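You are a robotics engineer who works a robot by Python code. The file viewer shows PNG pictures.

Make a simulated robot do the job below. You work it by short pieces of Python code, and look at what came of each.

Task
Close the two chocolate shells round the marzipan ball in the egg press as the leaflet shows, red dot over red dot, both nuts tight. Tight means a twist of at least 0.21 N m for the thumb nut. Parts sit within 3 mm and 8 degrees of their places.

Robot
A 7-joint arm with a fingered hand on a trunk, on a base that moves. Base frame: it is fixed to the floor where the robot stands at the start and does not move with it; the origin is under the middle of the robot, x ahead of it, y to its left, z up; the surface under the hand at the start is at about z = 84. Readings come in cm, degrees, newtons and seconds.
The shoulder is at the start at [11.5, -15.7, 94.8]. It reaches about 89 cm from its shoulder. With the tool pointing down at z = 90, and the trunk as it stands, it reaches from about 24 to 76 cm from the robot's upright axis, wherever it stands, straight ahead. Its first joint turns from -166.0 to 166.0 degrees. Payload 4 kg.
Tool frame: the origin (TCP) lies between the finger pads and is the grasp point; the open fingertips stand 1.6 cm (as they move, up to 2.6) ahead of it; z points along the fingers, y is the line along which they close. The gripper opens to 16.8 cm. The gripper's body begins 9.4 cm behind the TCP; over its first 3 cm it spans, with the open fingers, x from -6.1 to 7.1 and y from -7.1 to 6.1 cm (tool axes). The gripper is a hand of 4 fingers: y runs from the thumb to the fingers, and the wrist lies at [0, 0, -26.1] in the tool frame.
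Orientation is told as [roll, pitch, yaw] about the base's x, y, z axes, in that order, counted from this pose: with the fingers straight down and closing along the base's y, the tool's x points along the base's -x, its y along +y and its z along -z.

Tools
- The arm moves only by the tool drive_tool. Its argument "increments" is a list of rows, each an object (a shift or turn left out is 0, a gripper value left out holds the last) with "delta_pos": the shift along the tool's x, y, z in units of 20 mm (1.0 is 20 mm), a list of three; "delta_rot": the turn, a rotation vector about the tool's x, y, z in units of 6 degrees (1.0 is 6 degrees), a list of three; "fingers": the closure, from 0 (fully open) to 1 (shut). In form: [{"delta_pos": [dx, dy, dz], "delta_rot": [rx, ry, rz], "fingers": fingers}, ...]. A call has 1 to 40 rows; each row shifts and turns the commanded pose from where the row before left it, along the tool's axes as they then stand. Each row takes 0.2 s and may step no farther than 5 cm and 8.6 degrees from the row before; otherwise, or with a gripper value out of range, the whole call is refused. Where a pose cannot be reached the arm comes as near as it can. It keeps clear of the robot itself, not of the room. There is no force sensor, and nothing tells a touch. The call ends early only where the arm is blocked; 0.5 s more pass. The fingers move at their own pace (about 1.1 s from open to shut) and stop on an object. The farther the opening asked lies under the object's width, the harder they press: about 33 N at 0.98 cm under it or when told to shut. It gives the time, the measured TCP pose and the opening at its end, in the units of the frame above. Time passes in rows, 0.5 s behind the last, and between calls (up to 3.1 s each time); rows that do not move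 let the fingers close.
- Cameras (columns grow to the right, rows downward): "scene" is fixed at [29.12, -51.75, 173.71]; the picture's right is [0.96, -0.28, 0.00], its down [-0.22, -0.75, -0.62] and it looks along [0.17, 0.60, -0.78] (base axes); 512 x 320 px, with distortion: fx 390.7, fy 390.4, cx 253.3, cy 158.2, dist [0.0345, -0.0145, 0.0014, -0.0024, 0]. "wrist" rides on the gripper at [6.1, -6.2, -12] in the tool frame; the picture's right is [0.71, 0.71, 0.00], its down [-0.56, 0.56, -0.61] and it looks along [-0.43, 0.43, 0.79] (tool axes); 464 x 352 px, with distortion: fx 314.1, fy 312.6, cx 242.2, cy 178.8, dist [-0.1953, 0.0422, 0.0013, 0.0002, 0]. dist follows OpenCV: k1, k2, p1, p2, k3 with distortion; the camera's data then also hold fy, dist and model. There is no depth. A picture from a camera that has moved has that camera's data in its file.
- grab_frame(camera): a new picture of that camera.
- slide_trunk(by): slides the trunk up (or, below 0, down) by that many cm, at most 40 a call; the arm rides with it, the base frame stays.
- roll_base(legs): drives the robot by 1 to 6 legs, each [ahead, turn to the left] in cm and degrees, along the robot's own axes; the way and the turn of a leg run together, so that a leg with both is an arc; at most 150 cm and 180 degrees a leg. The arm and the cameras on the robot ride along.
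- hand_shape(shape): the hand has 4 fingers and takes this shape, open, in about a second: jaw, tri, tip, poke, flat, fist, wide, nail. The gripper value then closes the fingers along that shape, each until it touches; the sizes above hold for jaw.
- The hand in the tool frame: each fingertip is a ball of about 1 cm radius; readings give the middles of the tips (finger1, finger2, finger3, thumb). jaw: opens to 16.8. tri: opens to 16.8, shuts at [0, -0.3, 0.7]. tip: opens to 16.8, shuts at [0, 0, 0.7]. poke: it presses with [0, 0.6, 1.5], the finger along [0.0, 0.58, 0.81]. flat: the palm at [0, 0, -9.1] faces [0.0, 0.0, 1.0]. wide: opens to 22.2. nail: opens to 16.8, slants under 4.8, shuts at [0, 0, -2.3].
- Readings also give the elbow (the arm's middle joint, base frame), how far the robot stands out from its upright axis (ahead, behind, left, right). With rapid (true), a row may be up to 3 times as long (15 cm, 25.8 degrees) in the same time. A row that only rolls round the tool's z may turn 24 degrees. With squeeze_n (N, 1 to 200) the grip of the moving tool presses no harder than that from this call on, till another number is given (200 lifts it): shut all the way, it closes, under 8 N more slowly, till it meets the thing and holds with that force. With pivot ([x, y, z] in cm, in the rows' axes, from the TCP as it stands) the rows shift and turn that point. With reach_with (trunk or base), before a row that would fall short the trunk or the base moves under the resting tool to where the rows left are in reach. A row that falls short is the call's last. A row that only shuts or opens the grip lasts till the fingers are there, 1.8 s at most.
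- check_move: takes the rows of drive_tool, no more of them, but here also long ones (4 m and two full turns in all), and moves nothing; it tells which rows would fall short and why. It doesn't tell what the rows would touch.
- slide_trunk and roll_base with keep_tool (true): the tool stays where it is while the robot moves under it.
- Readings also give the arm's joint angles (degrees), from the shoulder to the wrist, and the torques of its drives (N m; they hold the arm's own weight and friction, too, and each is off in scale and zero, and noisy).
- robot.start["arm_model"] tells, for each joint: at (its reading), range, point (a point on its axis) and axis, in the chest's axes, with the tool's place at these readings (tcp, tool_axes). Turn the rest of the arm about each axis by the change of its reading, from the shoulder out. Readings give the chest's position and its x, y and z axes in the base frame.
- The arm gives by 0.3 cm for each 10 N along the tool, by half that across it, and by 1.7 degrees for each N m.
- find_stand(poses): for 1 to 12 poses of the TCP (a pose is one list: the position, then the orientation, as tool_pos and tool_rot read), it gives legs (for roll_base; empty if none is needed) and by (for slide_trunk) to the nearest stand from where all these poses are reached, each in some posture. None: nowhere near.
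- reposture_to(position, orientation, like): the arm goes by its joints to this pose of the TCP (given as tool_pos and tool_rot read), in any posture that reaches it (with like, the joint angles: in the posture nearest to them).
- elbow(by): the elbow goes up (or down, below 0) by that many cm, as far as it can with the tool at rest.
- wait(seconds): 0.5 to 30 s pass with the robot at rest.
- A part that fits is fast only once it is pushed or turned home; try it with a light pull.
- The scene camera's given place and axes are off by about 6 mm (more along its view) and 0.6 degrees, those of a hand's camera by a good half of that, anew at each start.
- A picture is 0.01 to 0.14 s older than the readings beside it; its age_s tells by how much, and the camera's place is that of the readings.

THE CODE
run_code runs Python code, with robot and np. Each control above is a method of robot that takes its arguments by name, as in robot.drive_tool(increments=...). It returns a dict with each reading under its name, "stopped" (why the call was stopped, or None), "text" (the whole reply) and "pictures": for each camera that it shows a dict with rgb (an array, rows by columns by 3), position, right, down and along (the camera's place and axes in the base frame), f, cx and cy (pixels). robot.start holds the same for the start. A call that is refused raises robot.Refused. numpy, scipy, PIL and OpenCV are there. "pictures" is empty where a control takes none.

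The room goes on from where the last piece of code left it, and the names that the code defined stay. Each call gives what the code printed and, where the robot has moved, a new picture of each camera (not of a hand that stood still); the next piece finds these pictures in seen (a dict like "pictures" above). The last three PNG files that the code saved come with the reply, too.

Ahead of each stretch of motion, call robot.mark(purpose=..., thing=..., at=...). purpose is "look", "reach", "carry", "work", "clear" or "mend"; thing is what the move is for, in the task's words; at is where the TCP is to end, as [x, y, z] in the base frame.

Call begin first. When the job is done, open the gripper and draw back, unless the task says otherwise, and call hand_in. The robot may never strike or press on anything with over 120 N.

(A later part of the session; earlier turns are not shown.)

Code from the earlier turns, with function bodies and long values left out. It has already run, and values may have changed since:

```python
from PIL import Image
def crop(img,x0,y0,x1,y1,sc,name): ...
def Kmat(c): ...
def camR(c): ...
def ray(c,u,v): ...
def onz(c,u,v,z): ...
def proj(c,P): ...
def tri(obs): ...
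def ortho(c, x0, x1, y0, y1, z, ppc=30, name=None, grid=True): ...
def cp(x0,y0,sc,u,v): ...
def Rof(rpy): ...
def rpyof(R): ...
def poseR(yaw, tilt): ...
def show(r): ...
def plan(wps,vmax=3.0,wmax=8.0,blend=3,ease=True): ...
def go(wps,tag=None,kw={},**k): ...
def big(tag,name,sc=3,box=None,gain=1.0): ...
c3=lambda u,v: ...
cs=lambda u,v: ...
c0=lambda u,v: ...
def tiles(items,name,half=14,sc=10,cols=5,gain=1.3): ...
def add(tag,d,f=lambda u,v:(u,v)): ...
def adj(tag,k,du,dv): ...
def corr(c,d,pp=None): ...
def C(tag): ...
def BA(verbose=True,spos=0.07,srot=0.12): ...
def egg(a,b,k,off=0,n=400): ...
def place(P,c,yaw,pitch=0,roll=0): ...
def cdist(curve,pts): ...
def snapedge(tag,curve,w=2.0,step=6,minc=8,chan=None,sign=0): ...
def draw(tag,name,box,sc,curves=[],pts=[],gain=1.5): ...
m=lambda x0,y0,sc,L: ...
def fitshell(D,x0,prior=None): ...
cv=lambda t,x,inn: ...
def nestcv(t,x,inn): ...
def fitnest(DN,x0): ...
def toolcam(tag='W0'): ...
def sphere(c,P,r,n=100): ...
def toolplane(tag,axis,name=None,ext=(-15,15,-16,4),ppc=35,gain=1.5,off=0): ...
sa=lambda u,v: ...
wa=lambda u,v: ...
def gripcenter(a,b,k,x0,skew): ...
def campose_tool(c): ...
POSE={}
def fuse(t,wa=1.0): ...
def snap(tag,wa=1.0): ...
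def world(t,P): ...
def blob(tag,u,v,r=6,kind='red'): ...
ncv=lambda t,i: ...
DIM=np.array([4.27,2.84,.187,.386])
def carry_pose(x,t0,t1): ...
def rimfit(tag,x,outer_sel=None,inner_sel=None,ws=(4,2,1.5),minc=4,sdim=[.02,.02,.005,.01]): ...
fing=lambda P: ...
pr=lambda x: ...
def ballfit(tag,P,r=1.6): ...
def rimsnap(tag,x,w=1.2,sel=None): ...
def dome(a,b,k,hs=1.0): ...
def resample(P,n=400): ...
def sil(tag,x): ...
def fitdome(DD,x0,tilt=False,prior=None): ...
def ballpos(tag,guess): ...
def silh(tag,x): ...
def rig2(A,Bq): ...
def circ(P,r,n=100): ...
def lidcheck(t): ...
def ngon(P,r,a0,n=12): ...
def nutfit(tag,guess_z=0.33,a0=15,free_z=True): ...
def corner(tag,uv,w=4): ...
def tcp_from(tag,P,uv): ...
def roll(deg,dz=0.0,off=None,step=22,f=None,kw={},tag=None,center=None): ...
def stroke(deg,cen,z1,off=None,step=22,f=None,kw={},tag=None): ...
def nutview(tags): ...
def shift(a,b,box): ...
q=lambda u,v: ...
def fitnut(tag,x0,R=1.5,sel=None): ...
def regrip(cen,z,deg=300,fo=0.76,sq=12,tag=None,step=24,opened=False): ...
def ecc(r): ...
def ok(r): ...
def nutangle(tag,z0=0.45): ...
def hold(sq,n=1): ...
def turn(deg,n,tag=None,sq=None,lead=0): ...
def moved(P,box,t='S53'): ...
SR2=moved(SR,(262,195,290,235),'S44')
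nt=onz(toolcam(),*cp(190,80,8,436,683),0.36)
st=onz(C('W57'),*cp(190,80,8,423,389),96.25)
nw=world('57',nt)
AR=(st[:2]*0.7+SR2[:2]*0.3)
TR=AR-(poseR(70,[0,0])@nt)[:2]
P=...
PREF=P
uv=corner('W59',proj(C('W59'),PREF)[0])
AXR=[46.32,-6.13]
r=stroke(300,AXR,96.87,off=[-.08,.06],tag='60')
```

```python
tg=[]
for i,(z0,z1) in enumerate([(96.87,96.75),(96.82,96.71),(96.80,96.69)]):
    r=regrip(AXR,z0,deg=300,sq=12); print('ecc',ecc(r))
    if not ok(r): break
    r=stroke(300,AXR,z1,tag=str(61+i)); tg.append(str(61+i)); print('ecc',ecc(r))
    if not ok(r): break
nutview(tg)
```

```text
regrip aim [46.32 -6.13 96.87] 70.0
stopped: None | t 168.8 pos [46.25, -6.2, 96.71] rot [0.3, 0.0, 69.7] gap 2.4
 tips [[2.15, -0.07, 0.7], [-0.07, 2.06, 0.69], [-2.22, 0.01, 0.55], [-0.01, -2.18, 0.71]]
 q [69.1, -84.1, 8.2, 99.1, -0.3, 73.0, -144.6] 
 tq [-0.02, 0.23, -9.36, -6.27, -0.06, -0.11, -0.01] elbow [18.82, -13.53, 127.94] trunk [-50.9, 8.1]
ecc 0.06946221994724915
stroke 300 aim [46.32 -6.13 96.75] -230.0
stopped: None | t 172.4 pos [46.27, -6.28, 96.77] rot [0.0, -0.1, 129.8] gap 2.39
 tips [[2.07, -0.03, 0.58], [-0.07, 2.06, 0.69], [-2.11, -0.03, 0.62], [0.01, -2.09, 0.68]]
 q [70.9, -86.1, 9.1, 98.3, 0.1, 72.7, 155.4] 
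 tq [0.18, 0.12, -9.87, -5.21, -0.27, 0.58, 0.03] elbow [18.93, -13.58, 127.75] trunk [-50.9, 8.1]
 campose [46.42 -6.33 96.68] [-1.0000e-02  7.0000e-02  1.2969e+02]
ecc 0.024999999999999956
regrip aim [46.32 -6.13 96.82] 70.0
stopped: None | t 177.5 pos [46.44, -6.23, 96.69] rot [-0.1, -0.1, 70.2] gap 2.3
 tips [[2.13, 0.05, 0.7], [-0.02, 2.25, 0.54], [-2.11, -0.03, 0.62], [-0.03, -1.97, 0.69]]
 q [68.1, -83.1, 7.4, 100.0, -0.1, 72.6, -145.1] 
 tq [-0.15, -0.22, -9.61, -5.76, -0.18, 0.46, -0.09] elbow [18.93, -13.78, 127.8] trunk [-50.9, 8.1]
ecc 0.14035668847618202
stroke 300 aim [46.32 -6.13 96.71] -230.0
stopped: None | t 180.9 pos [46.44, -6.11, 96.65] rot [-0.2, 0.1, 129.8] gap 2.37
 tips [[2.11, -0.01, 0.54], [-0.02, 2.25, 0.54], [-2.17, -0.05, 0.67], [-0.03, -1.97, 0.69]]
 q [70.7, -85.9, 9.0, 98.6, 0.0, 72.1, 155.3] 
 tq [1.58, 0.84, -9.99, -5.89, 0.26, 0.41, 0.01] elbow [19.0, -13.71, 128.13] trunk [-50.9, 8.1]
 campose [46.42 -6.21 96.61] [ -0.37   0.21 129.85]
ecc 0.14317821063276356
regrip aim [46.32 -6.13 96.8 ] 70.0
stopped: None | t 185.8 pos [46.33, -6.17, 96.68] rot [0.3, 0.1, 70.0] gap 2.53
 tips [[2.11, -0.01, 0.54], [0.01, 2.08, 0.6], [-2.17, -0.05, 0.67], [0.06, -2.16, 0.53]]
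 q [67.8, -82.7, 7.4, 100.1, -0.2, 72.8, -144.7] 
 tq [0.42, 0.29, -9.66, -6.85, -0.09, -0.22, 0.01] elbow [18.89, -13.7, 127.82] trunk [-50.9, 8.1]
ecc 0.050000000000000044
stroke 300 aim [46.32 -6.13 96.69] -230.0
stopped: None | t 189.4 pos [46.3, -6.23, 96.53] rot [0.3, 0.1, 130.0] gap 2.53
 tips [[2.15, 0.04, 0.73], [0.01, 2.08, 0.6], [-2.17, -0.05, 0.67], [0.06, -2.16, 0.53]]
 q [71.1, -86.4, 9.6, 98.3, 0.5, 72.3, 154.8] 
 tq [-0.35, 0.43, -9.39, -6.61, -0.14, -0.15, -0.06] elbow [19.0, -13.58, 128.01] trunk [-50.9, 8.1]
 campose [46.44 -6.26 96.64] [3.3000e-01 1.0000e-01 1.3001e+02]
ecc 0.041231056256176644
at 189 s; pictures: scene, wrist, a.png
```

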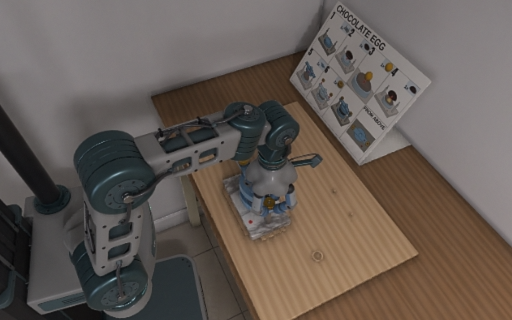

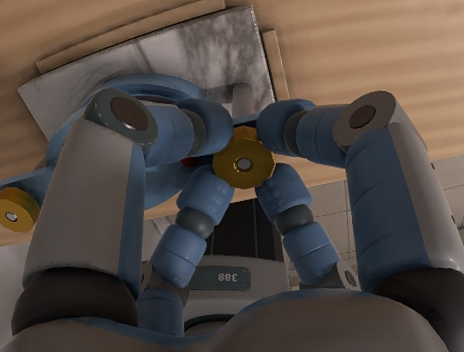

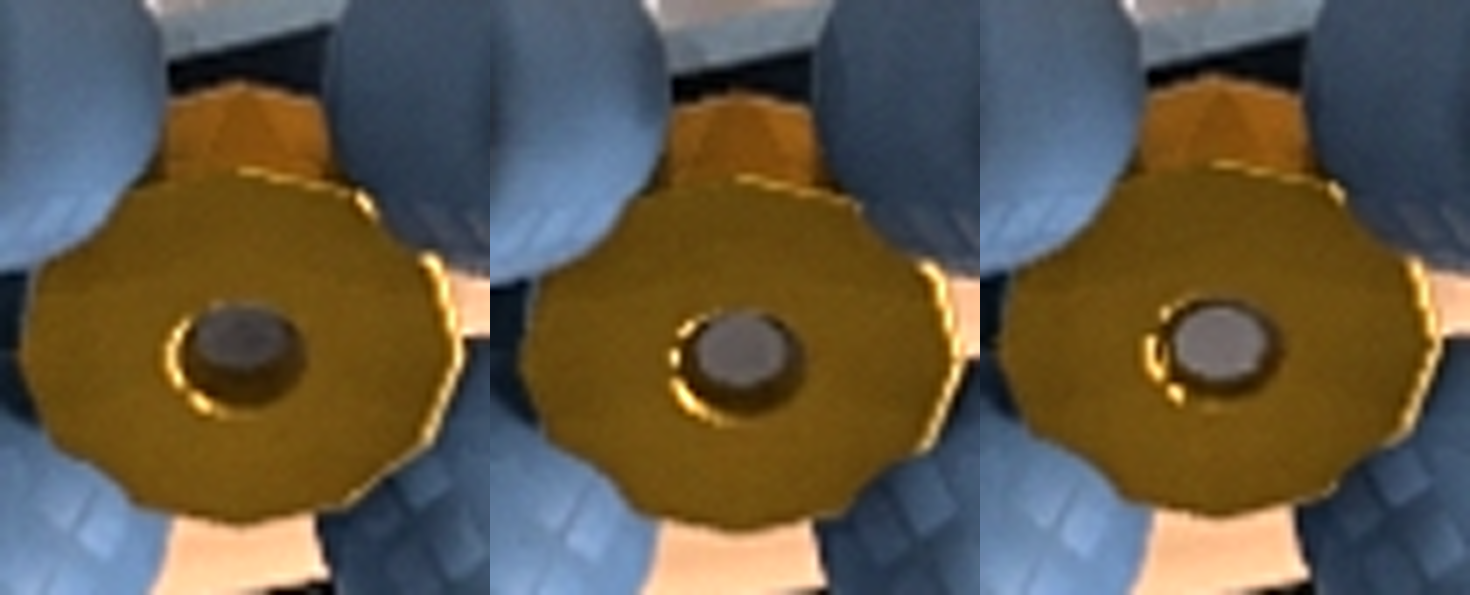

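```python
def nutstate(tag):
    x,E,cst=nutangle('W'+tag); yaw=rpyof(POSE[tag][1])[2]
    print(' nut',np.round(x[:3],2),'tool angle',round(x[3]%30,1),'world',round((yaw+180-x[3])%30,1),round(cst,1)); return x[3]%30
r=regrip(AXR,96.76,deg=300,sq=12,tag='64'); a0=nutstate('64'); tg=['64']
for i,(d,z) in enumerate([(170,96.69),(70,96.67),(40,96.66)]):
    if not ok(r): break
    r=stroke(d,AXR,z,tag=str(65+i)); tg.append(str(65+i)); a=nutstate(tg[-1])
    if abs((a-a0+15)%30-15)>3.5 or r['joint torques'][6]>0.1: break
nutview(tg[-3:])
```

```text
regrip aim [46.32 -6.13 96.76] 70.0
stopped: None | t 194.3 pos [46.19, -6.24, 96.59] rot [0.1, -0.2, 70.0] gap 2.6
 tips [[2.15, 0.04, 0.73], [-0.03, 2.14, 0.6], [-2.17, -0.05, 0.67], [0.06, -2.16, 0.53]]
 q [67.6, -82.5, 6.9, 100.6, -0.4, 72.5, -144.7] 
 tq [0.2, 0.41, -9.42, -6.29, 0.0, -0.08, -0.04] elbow [18.91, -13.73, 128.12] trunk [-50.9, 8.1]
 campose [46.33 -6.16 96.61] [ 1.000e-02 -9.000e-02  7.012e+01]
 nut [-0.04 -0.05  0.28] tool angle 14.4 world 25.7 7.4
stroke 170 aim [46.32 -6.13 96.69] -100.0
stopped: None | t 196.6 pos [46.35, -6.22, 96.68] rot [0.3, -0.2, -100.1] gap 2.67
 tips [[2.11, 0.0, 0.56], [-0.03, 2.14, 0.6], [-2.17, -0.05, 0.67], [0.06, -2.16, 0.53]]
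 q [64.9, -80.2, 5.4, 102.7, 0.9, 71.7, 24.6] 
 tq [-0.19, 0.1, -10.23, -6.27, -0.11, 0.43, 0.02] elbow [19.1, -13.44, 128.05] trunk [-50.9, 8.1]
 campose [46.57 -6.3  96.52] [   0.37   -0.27 -100.17]
 nut [-0.02 -0.04  0.24] tool angle 13.4 world 6.5 3.9
stroke 70 aim [46.32 -6.13 96.67] -170.0
stopped: None | t 197.9 pos [46.43, -6.27, 96.52] rot [0.0, 0.0, -169.8] gap 2.65
 tips [[2.11, 0.0, 0.56], [-0.03, 2.14, 0.6], [-2.06, 0.01, 0.59], [0.06, -2.16, 0.53]]
 q [60.3, -74.7, 2.8, 105.9, 0.1, 71.4, 94.1] 
 tq [-0.56, 0.1, -9.49, -6.08, -0.33, 0.48, 0.03] elbow [18.76, -13.16, 128.47] trunk [-50.8, 8.2]
 campose [46.29 -6.34 96.56] [-6.0000e-02 -9.0000e-02 -1.6988e+02]
 nut [-0.02 -0.04  0.24] tool angle 14.1 world 26.1 4.8
stroke 40 aim [46.32 -6.13 96.66] -210.0
stopped: None | t 198.9 pos [46.41, -6.27, 96.51] rot [0.0, -0.1, 150.0] gap 2.65
 tips [[2.11, 0.0, 0.56], [-0.03, 2.14, 0.6], [-2.06, 0.01, 0.59], [0.06, -2.16, 0.53]]
 q [57.0, -70.9, 1.0, 108.0, 0.0, 71.2, 133.8] 
 tq [-1.29, -0.11, -9.2, -7.45, -0.19, -0.37, 0.03] elbow [19.07, -13.14, 128.38] trunk [-50.8, 8.2]
 campose [46.37 -6.31 96.59] [ 1.000e-01 -1.700e-01  1.501e+02]
 nut [-0.12  0.01  0.41] tool angle 14.4 world 15.7 4.4
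at 199 s; pictures: scene, wrist, a.png
```

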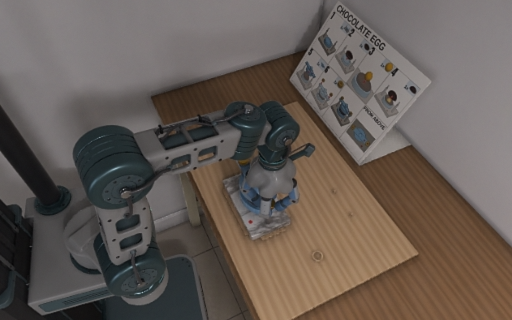

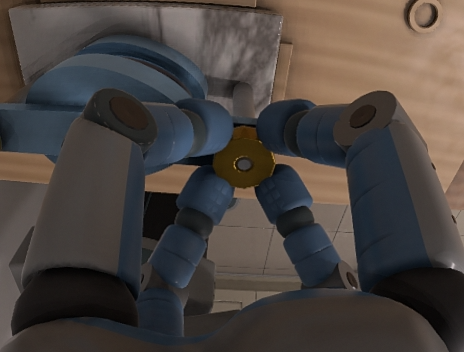

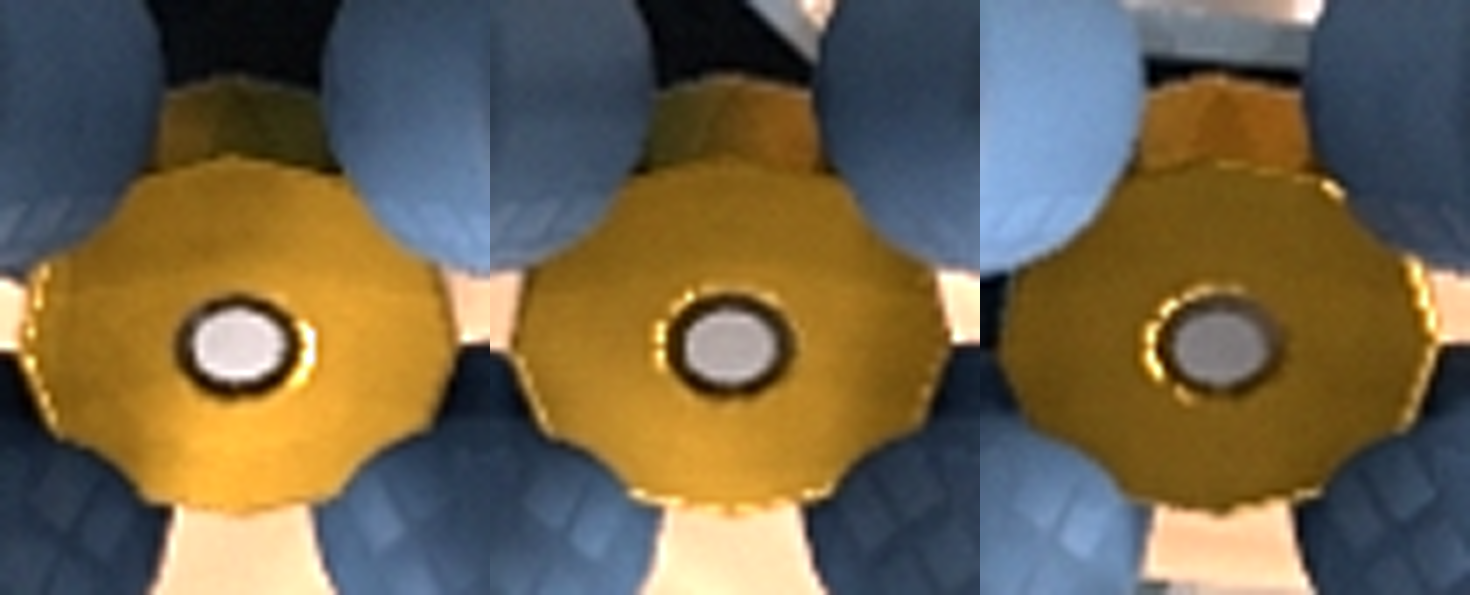

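```python
r=turn(17,2,tag='68',sq=26,lead=1); tg=['67','68']
if r['joint torques'][6]<0.3:
    r=turn(15,2,tag='69'); tg.append('69')
print(r['text'].split('\n')[9])
nutview(tg)
```

```text
turn 17 aim yaw -227.0
stopped: None | t 199.9 pos [46.4, -6.26, 96.47] rot [0.3, 0.0, 133.5] gap 2.76
 tips [[1.94, 0.06, 0.55], [0.03, 1.96, 0.63], [-2.06, 0.01, 0.59], [-0.02, -2.06, 0.54]]
 q [60.0, -74.4, 2.9, 105.8, 0.3, 71.7, 150.7] 
 tq [-1.12, 0.24, -9.44, -7.65, -0.23, -0.54, 0.21] elbow [18.91, -13.3, 128.36] trunk [-50.8, 8.2]
 campose [46.39 -6.19 96.48] [ 2.300e-01 -8.000e-02  1.336e+02]
 nut [-0.1   0.01  0.32] tool angle 16.2 world 27.3 4.7
turn 15 aim yaw -242.0
stopped: None | t 200.7 pos [46.38, -6.26, 96.46] rot [0.0, 0.1, 118.4] gap 2.76
 tips [[1.94, 0.06, 0.55], [0.03, 1.96, 0.63], [-1.95, 0.05, 0.49], [0.03, -2.04, 0.41]]
 q [58.9, -73.3, 1.8, 107.0, 0.5, 71.1, 165.5] 
 tq [-1.5, -0.3, -8.94, -7.1, -0.38, -0.04, 0.34] elbow [18.96, -13.1, 128.34] trunk [-50.8, 8.2]
 campose [46.3  -6.3  96.36] [6.0000e-02 1.1000e-01 1.1836e+02]
 nut [-0.06 -0.05  0.22] tool angle 13.9 world 14.5 3.4
joints allow a turn about the tool's z of: [0.0, -340.0]
at 201 s; pictures: scene, wrist, a.png
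```

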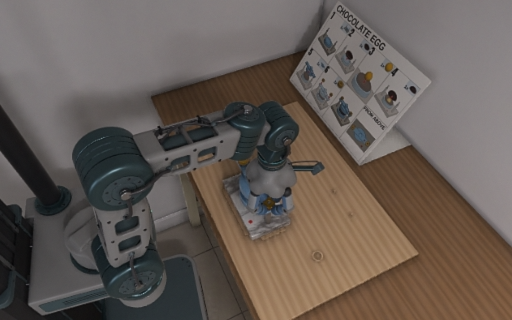

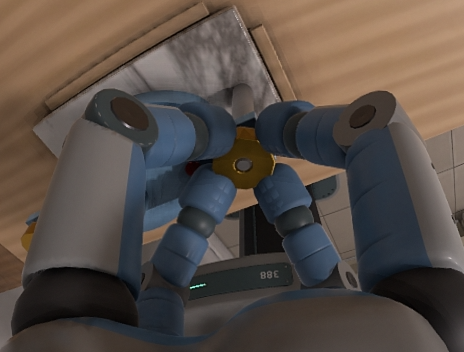

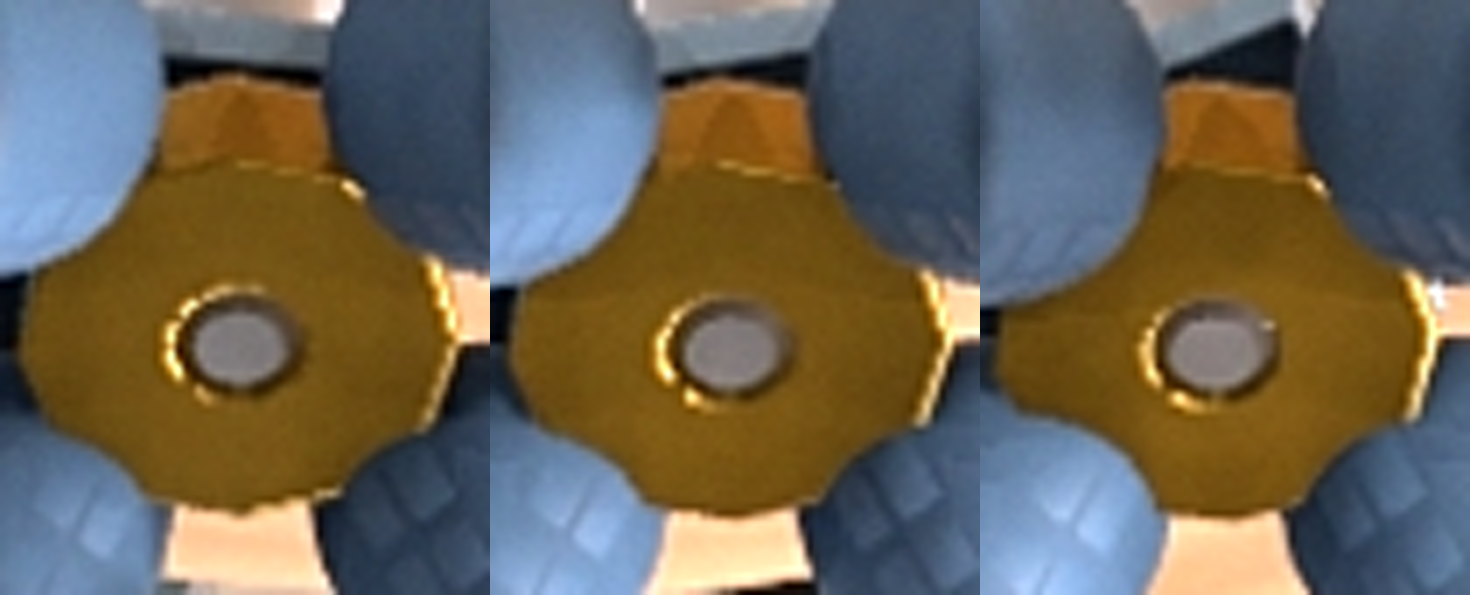

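```python
r=turn(4.5,2,tag='70')
nutview(['68','69','70'])
for n,box in dict(boardcorner=(395,235,435,275),dot=(243,213,262,240)).items(): print(n,[shift('S44',t,box).tolist() for t in('S54','S70')])
```

```text
turn 4.5 aim yaw -246.5
stopped: None | t 201.5 pos [46.37, -6.27, 96.46] rot [0.1, 0.2, 114.4] gap 2.75
 tips [[1.94, 0.06, 0.55], [0.01, 1.97, 0.66], [-1.95, 0.05, 0.49], [0.03, -2.04, 0.41]]
 q [58.6, -73.1, 1.6, 107.2, 0.9, 71.2, 169.3] 
 tq [-0.65, 0.16, -9.23, -6.51, -0.05, 0.23, 0.37] elbow [18.96, -13.1, 128.34] trunk [-50.8, 8.2]
 campose [46.31 -6.22 96.48] [7.0000e-02 1.9000e-01 1.1426e+02]
 nut [-0.07 -0.04  0.24] tool angle 13.3 world 11.0 4.1
boardcorner [[0.019999999552965164, 0.019999999552965164], [-0.09000000357627869, -0.17000000178813934]]
dot [[0.05000000074505806, -0.0], [-0.05000000074505806, -0.03999999910593033]]
at 202 s; pictures: scene, wrist, a.png
```

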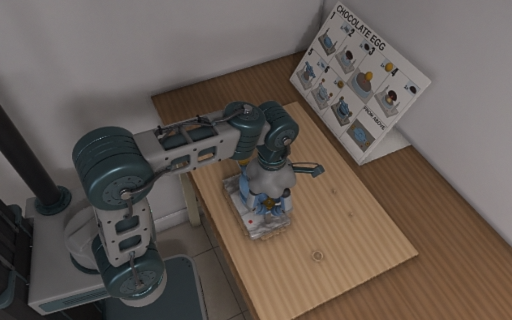

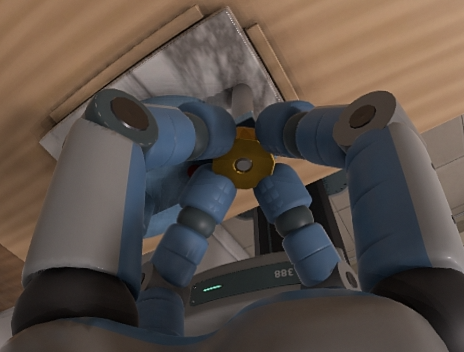

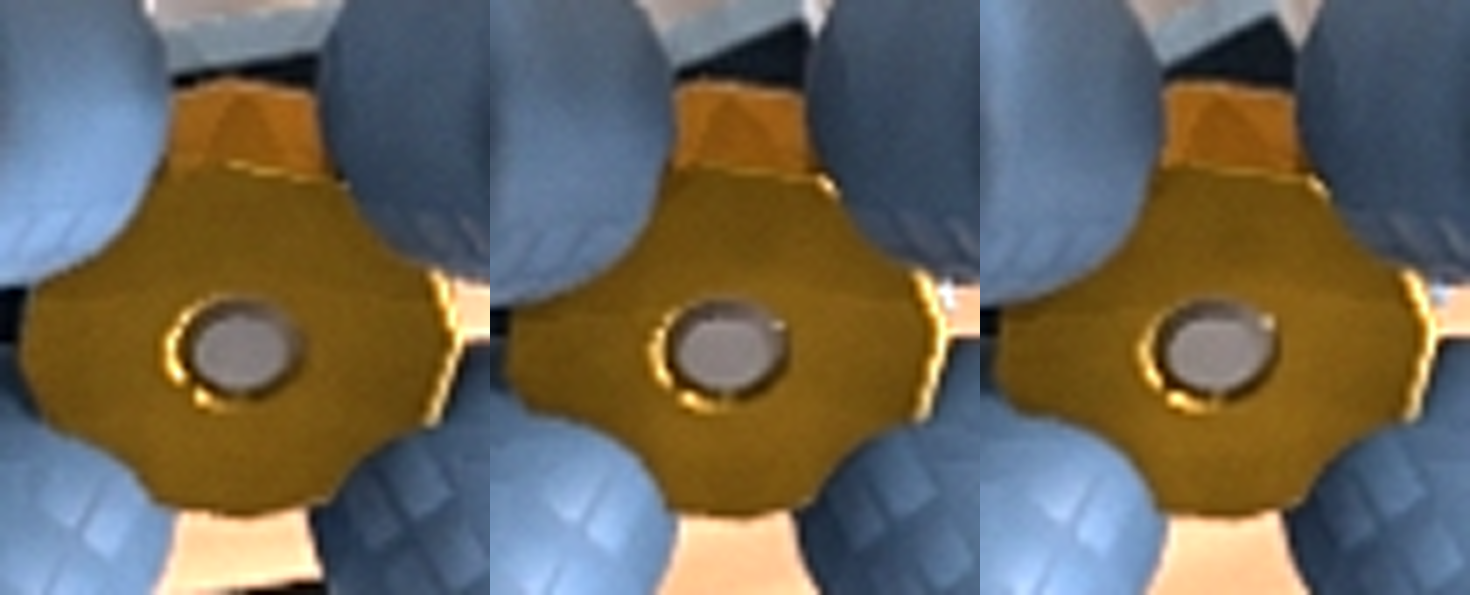

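```python
robot.mark(purpose='clear',thing='second thumb nut',at=[58,-12,104])
r=go([dict(f=0.72)],blend=1)
r=go([dict(p=[AXR[0],AXR[1],101.0],v=1.8),dict(p=[58,-12,104],yaw=-240,f=0.2)],tag='71'); fuse('71',.2)
big('W71','a.png',3,gain=1.4);big('S71','b.png',10,(215,135,300,245),gain=1.5)
```

```text
rows 1 aim [  46.32   -6.13   96.66 -246.5     0.      0.      0.72]
stopped: None | t 202.8 pos [46.19, -6.28, 96.56] rot [0.0, 0.2, 113.8] gap 4.8
 tips [[3.3, 0.04, 0.67], [0.07, 3.37, 0.7], [-3.15, -0.03, 0.7], [0.02, -3.28, 0.57]]
 q [58.5, -72.8, 1.6, 107.0, 0.6, 71.4, 170.0] 
 tq [0.06, 0.58, -8.27, -6.18, -0.07, -0.09, 0.0] elbow [18.96, -13.1, 128.34] trunk [-50.8, 8.2]
rows 9 aim [ 5.80e+01 -1.20e+01  1.04e+02 -2.40e+02  0.00e+00  0.00e+00  2.00e-01]
stopped: None | t 205.1 pos [57.9, -12.12, 103.88] rot [0.0, 0.1, 119.9] gap 13.54
 tips [[7.62, -0.03, 0.65], [0.07, 7.58, 0.76], [-7.58, -0.03, 0.76], [0.03, -7.66, 0.81]]
 q [41.7, -39.8, 16.6, 73.2, -1.9, 90.1, 150.0] 
 tq [0.8, 0.21, -11.11, -6.62, -0.06, -0.11, 0.04] elbow [29.18, -11.22, 126.33] trunk [-50.8, 8.2]
 campose [ 57.96 -12.07 103.8 ] [1.0000e-02 1.1000e-01 1.1998e+02]
at 205 s; pictures: scene, wrist, a.png, b.png
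```

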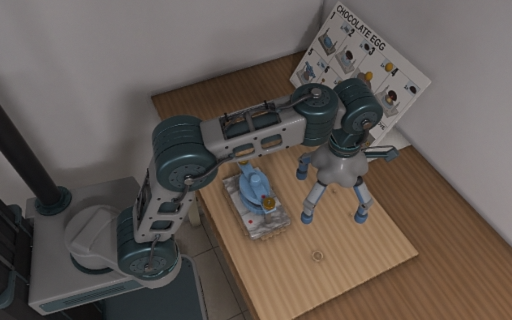

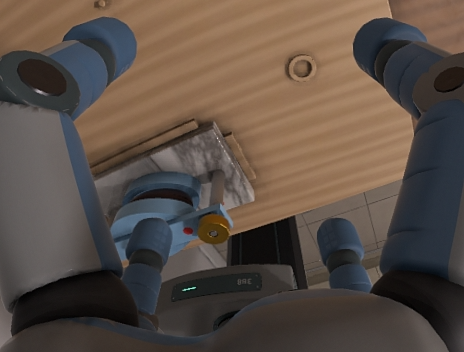

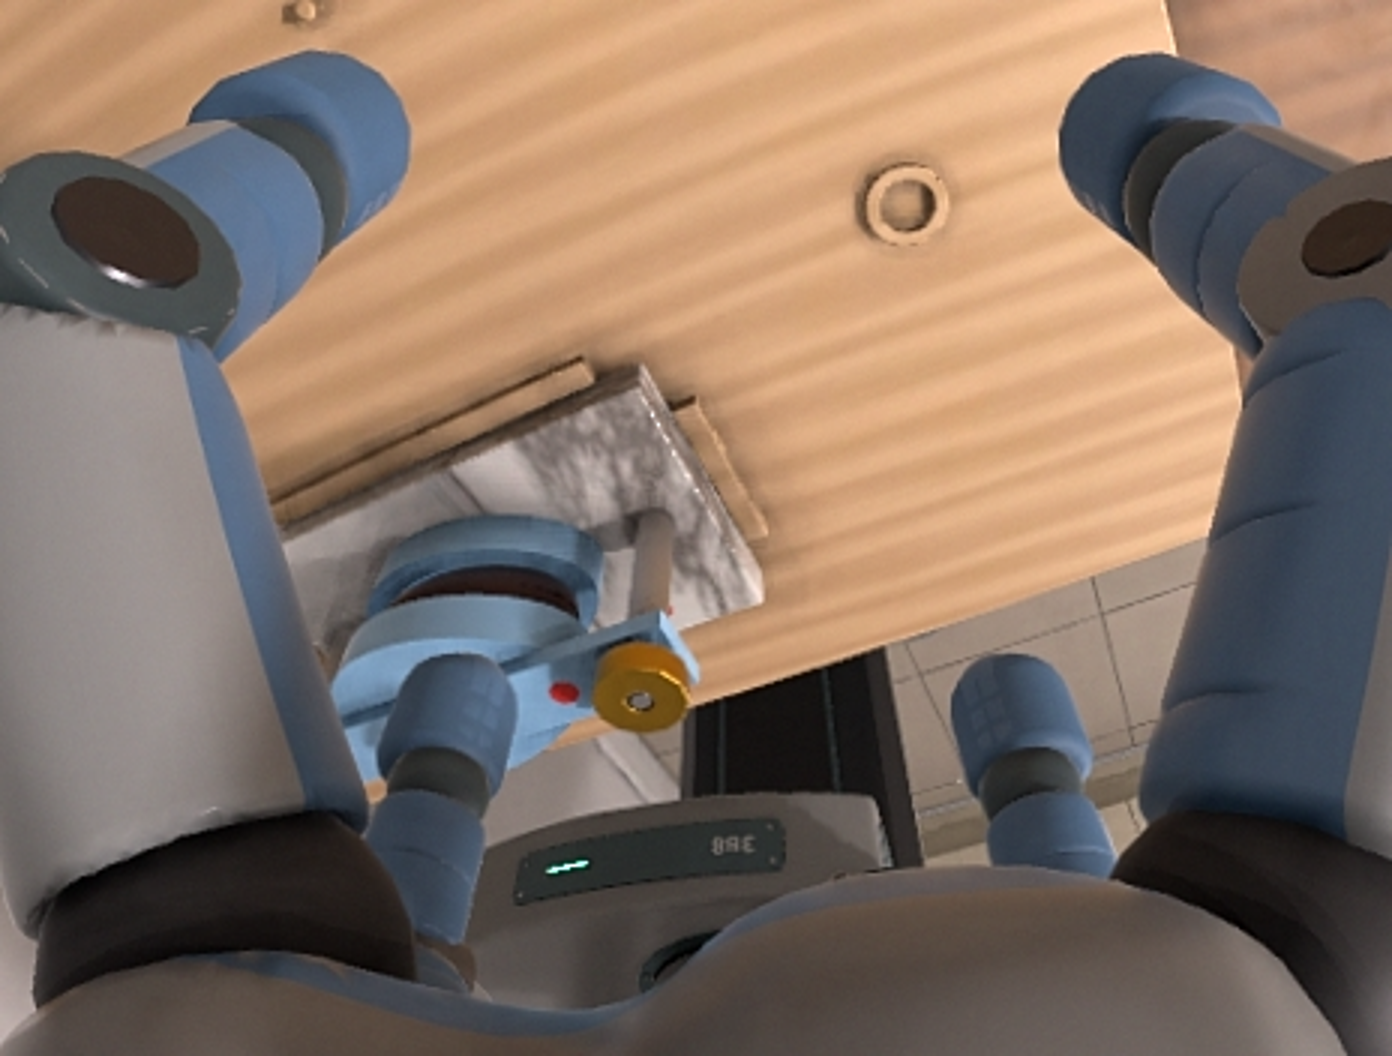

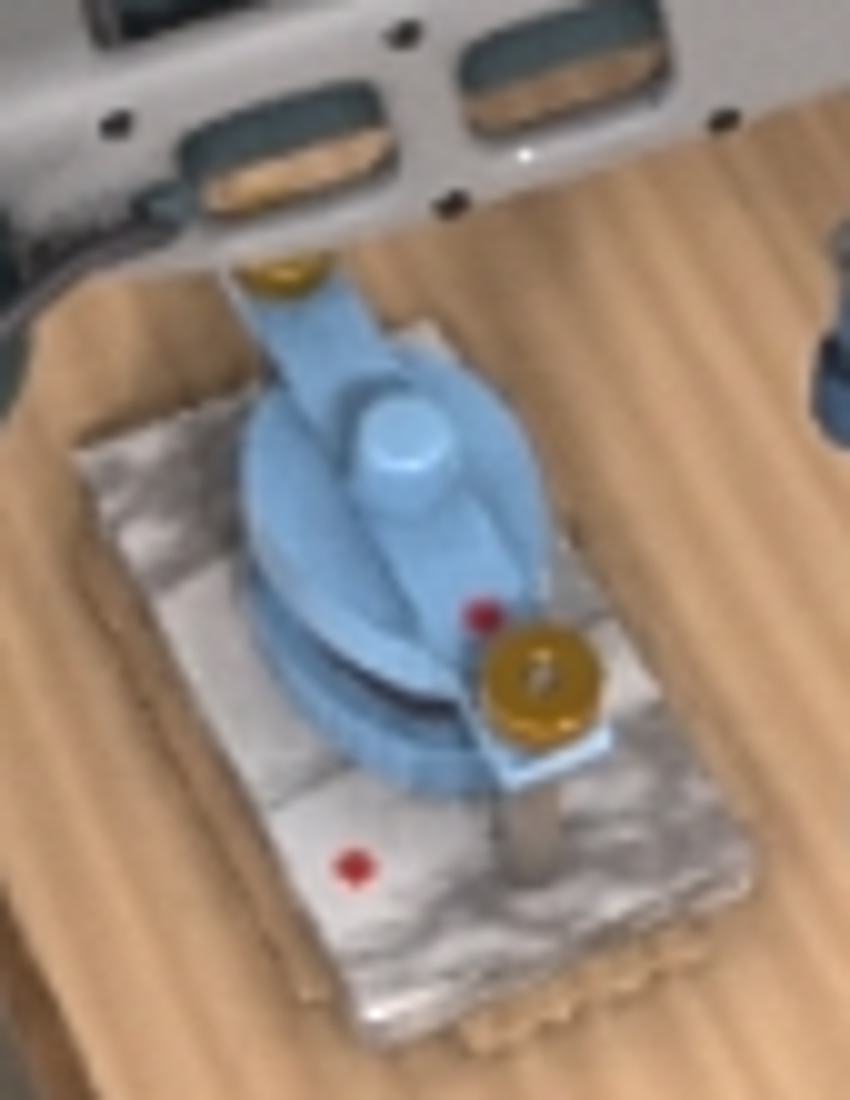

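```python
PCn=np.r_[(np.array([43.83,8.38])+np.array([46.33,-6.16]))/2,90.58]
xe=np.r_[PCn,-80.3,0,0,DIM]
a=draw('W71',None,(110,160,240,255),9,gain=3.0); Image.fromarray(a).save('a.png')
P=place(egg(4.29,2.87,.187),PCn,-80.3)
draw('W71','b.png',(110,160,240,255),9,[proj(C('W71'),P)],gain=3.0)
print('knob',shift('S54','S71',(247,172,264,188)),'cup',shift('S54','S71',(238,185,258,207)))
```

```text
knob [-0.07 -0.21] cup [0.   0.01]
at 205 s; pictures: a.png, b.png
```

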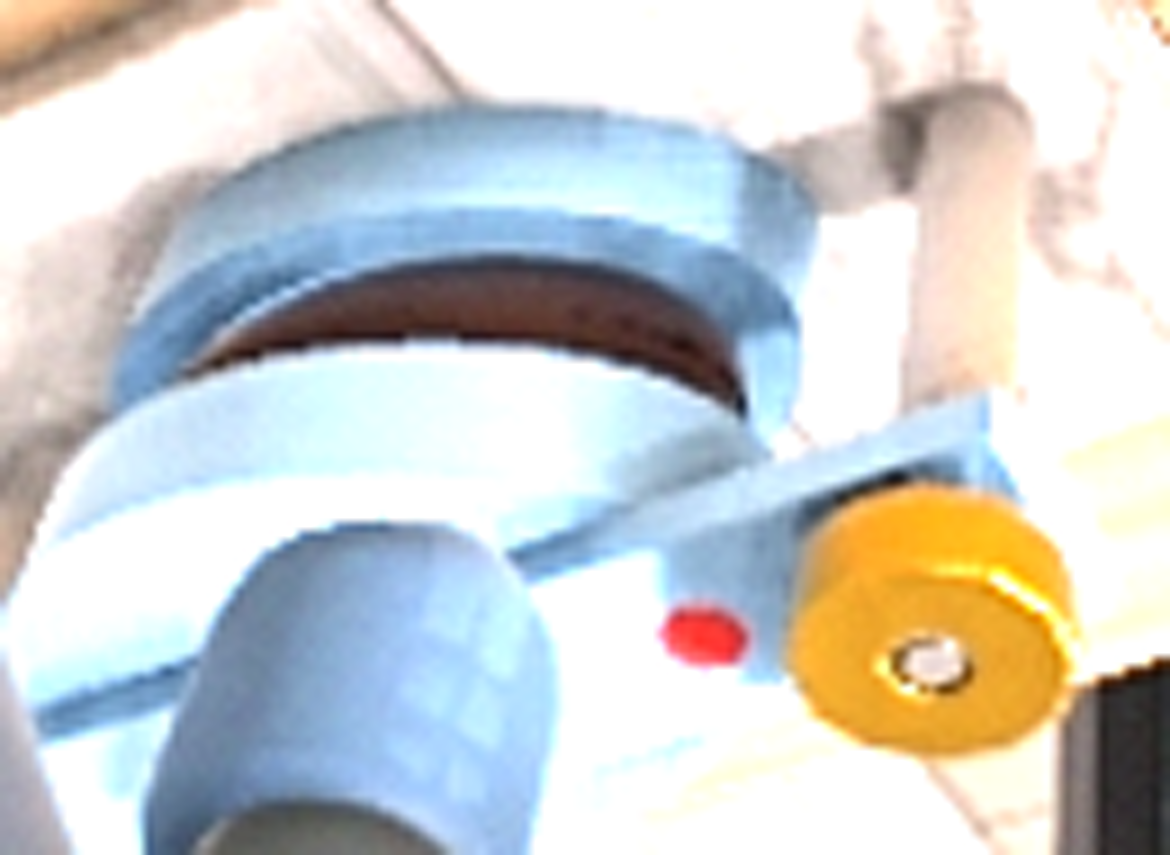

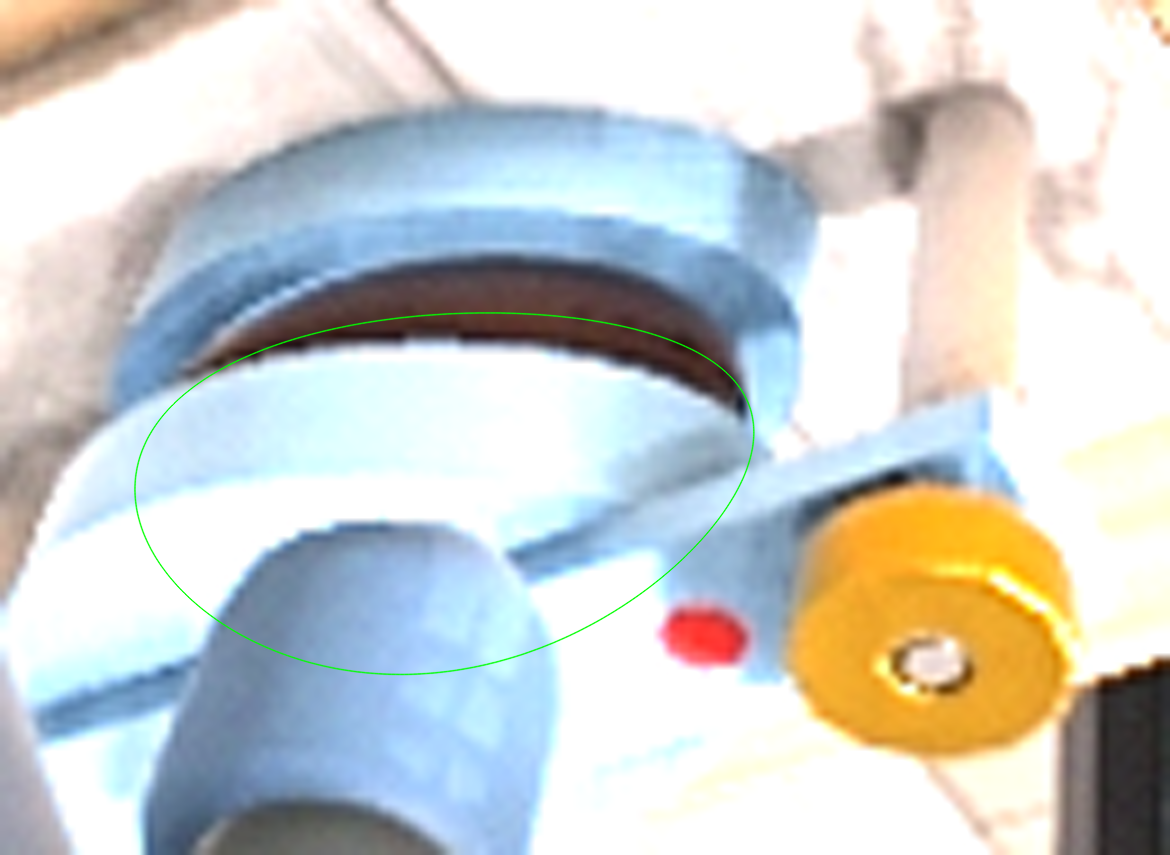

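Request:
hand_in()

```text
Handed in.
```

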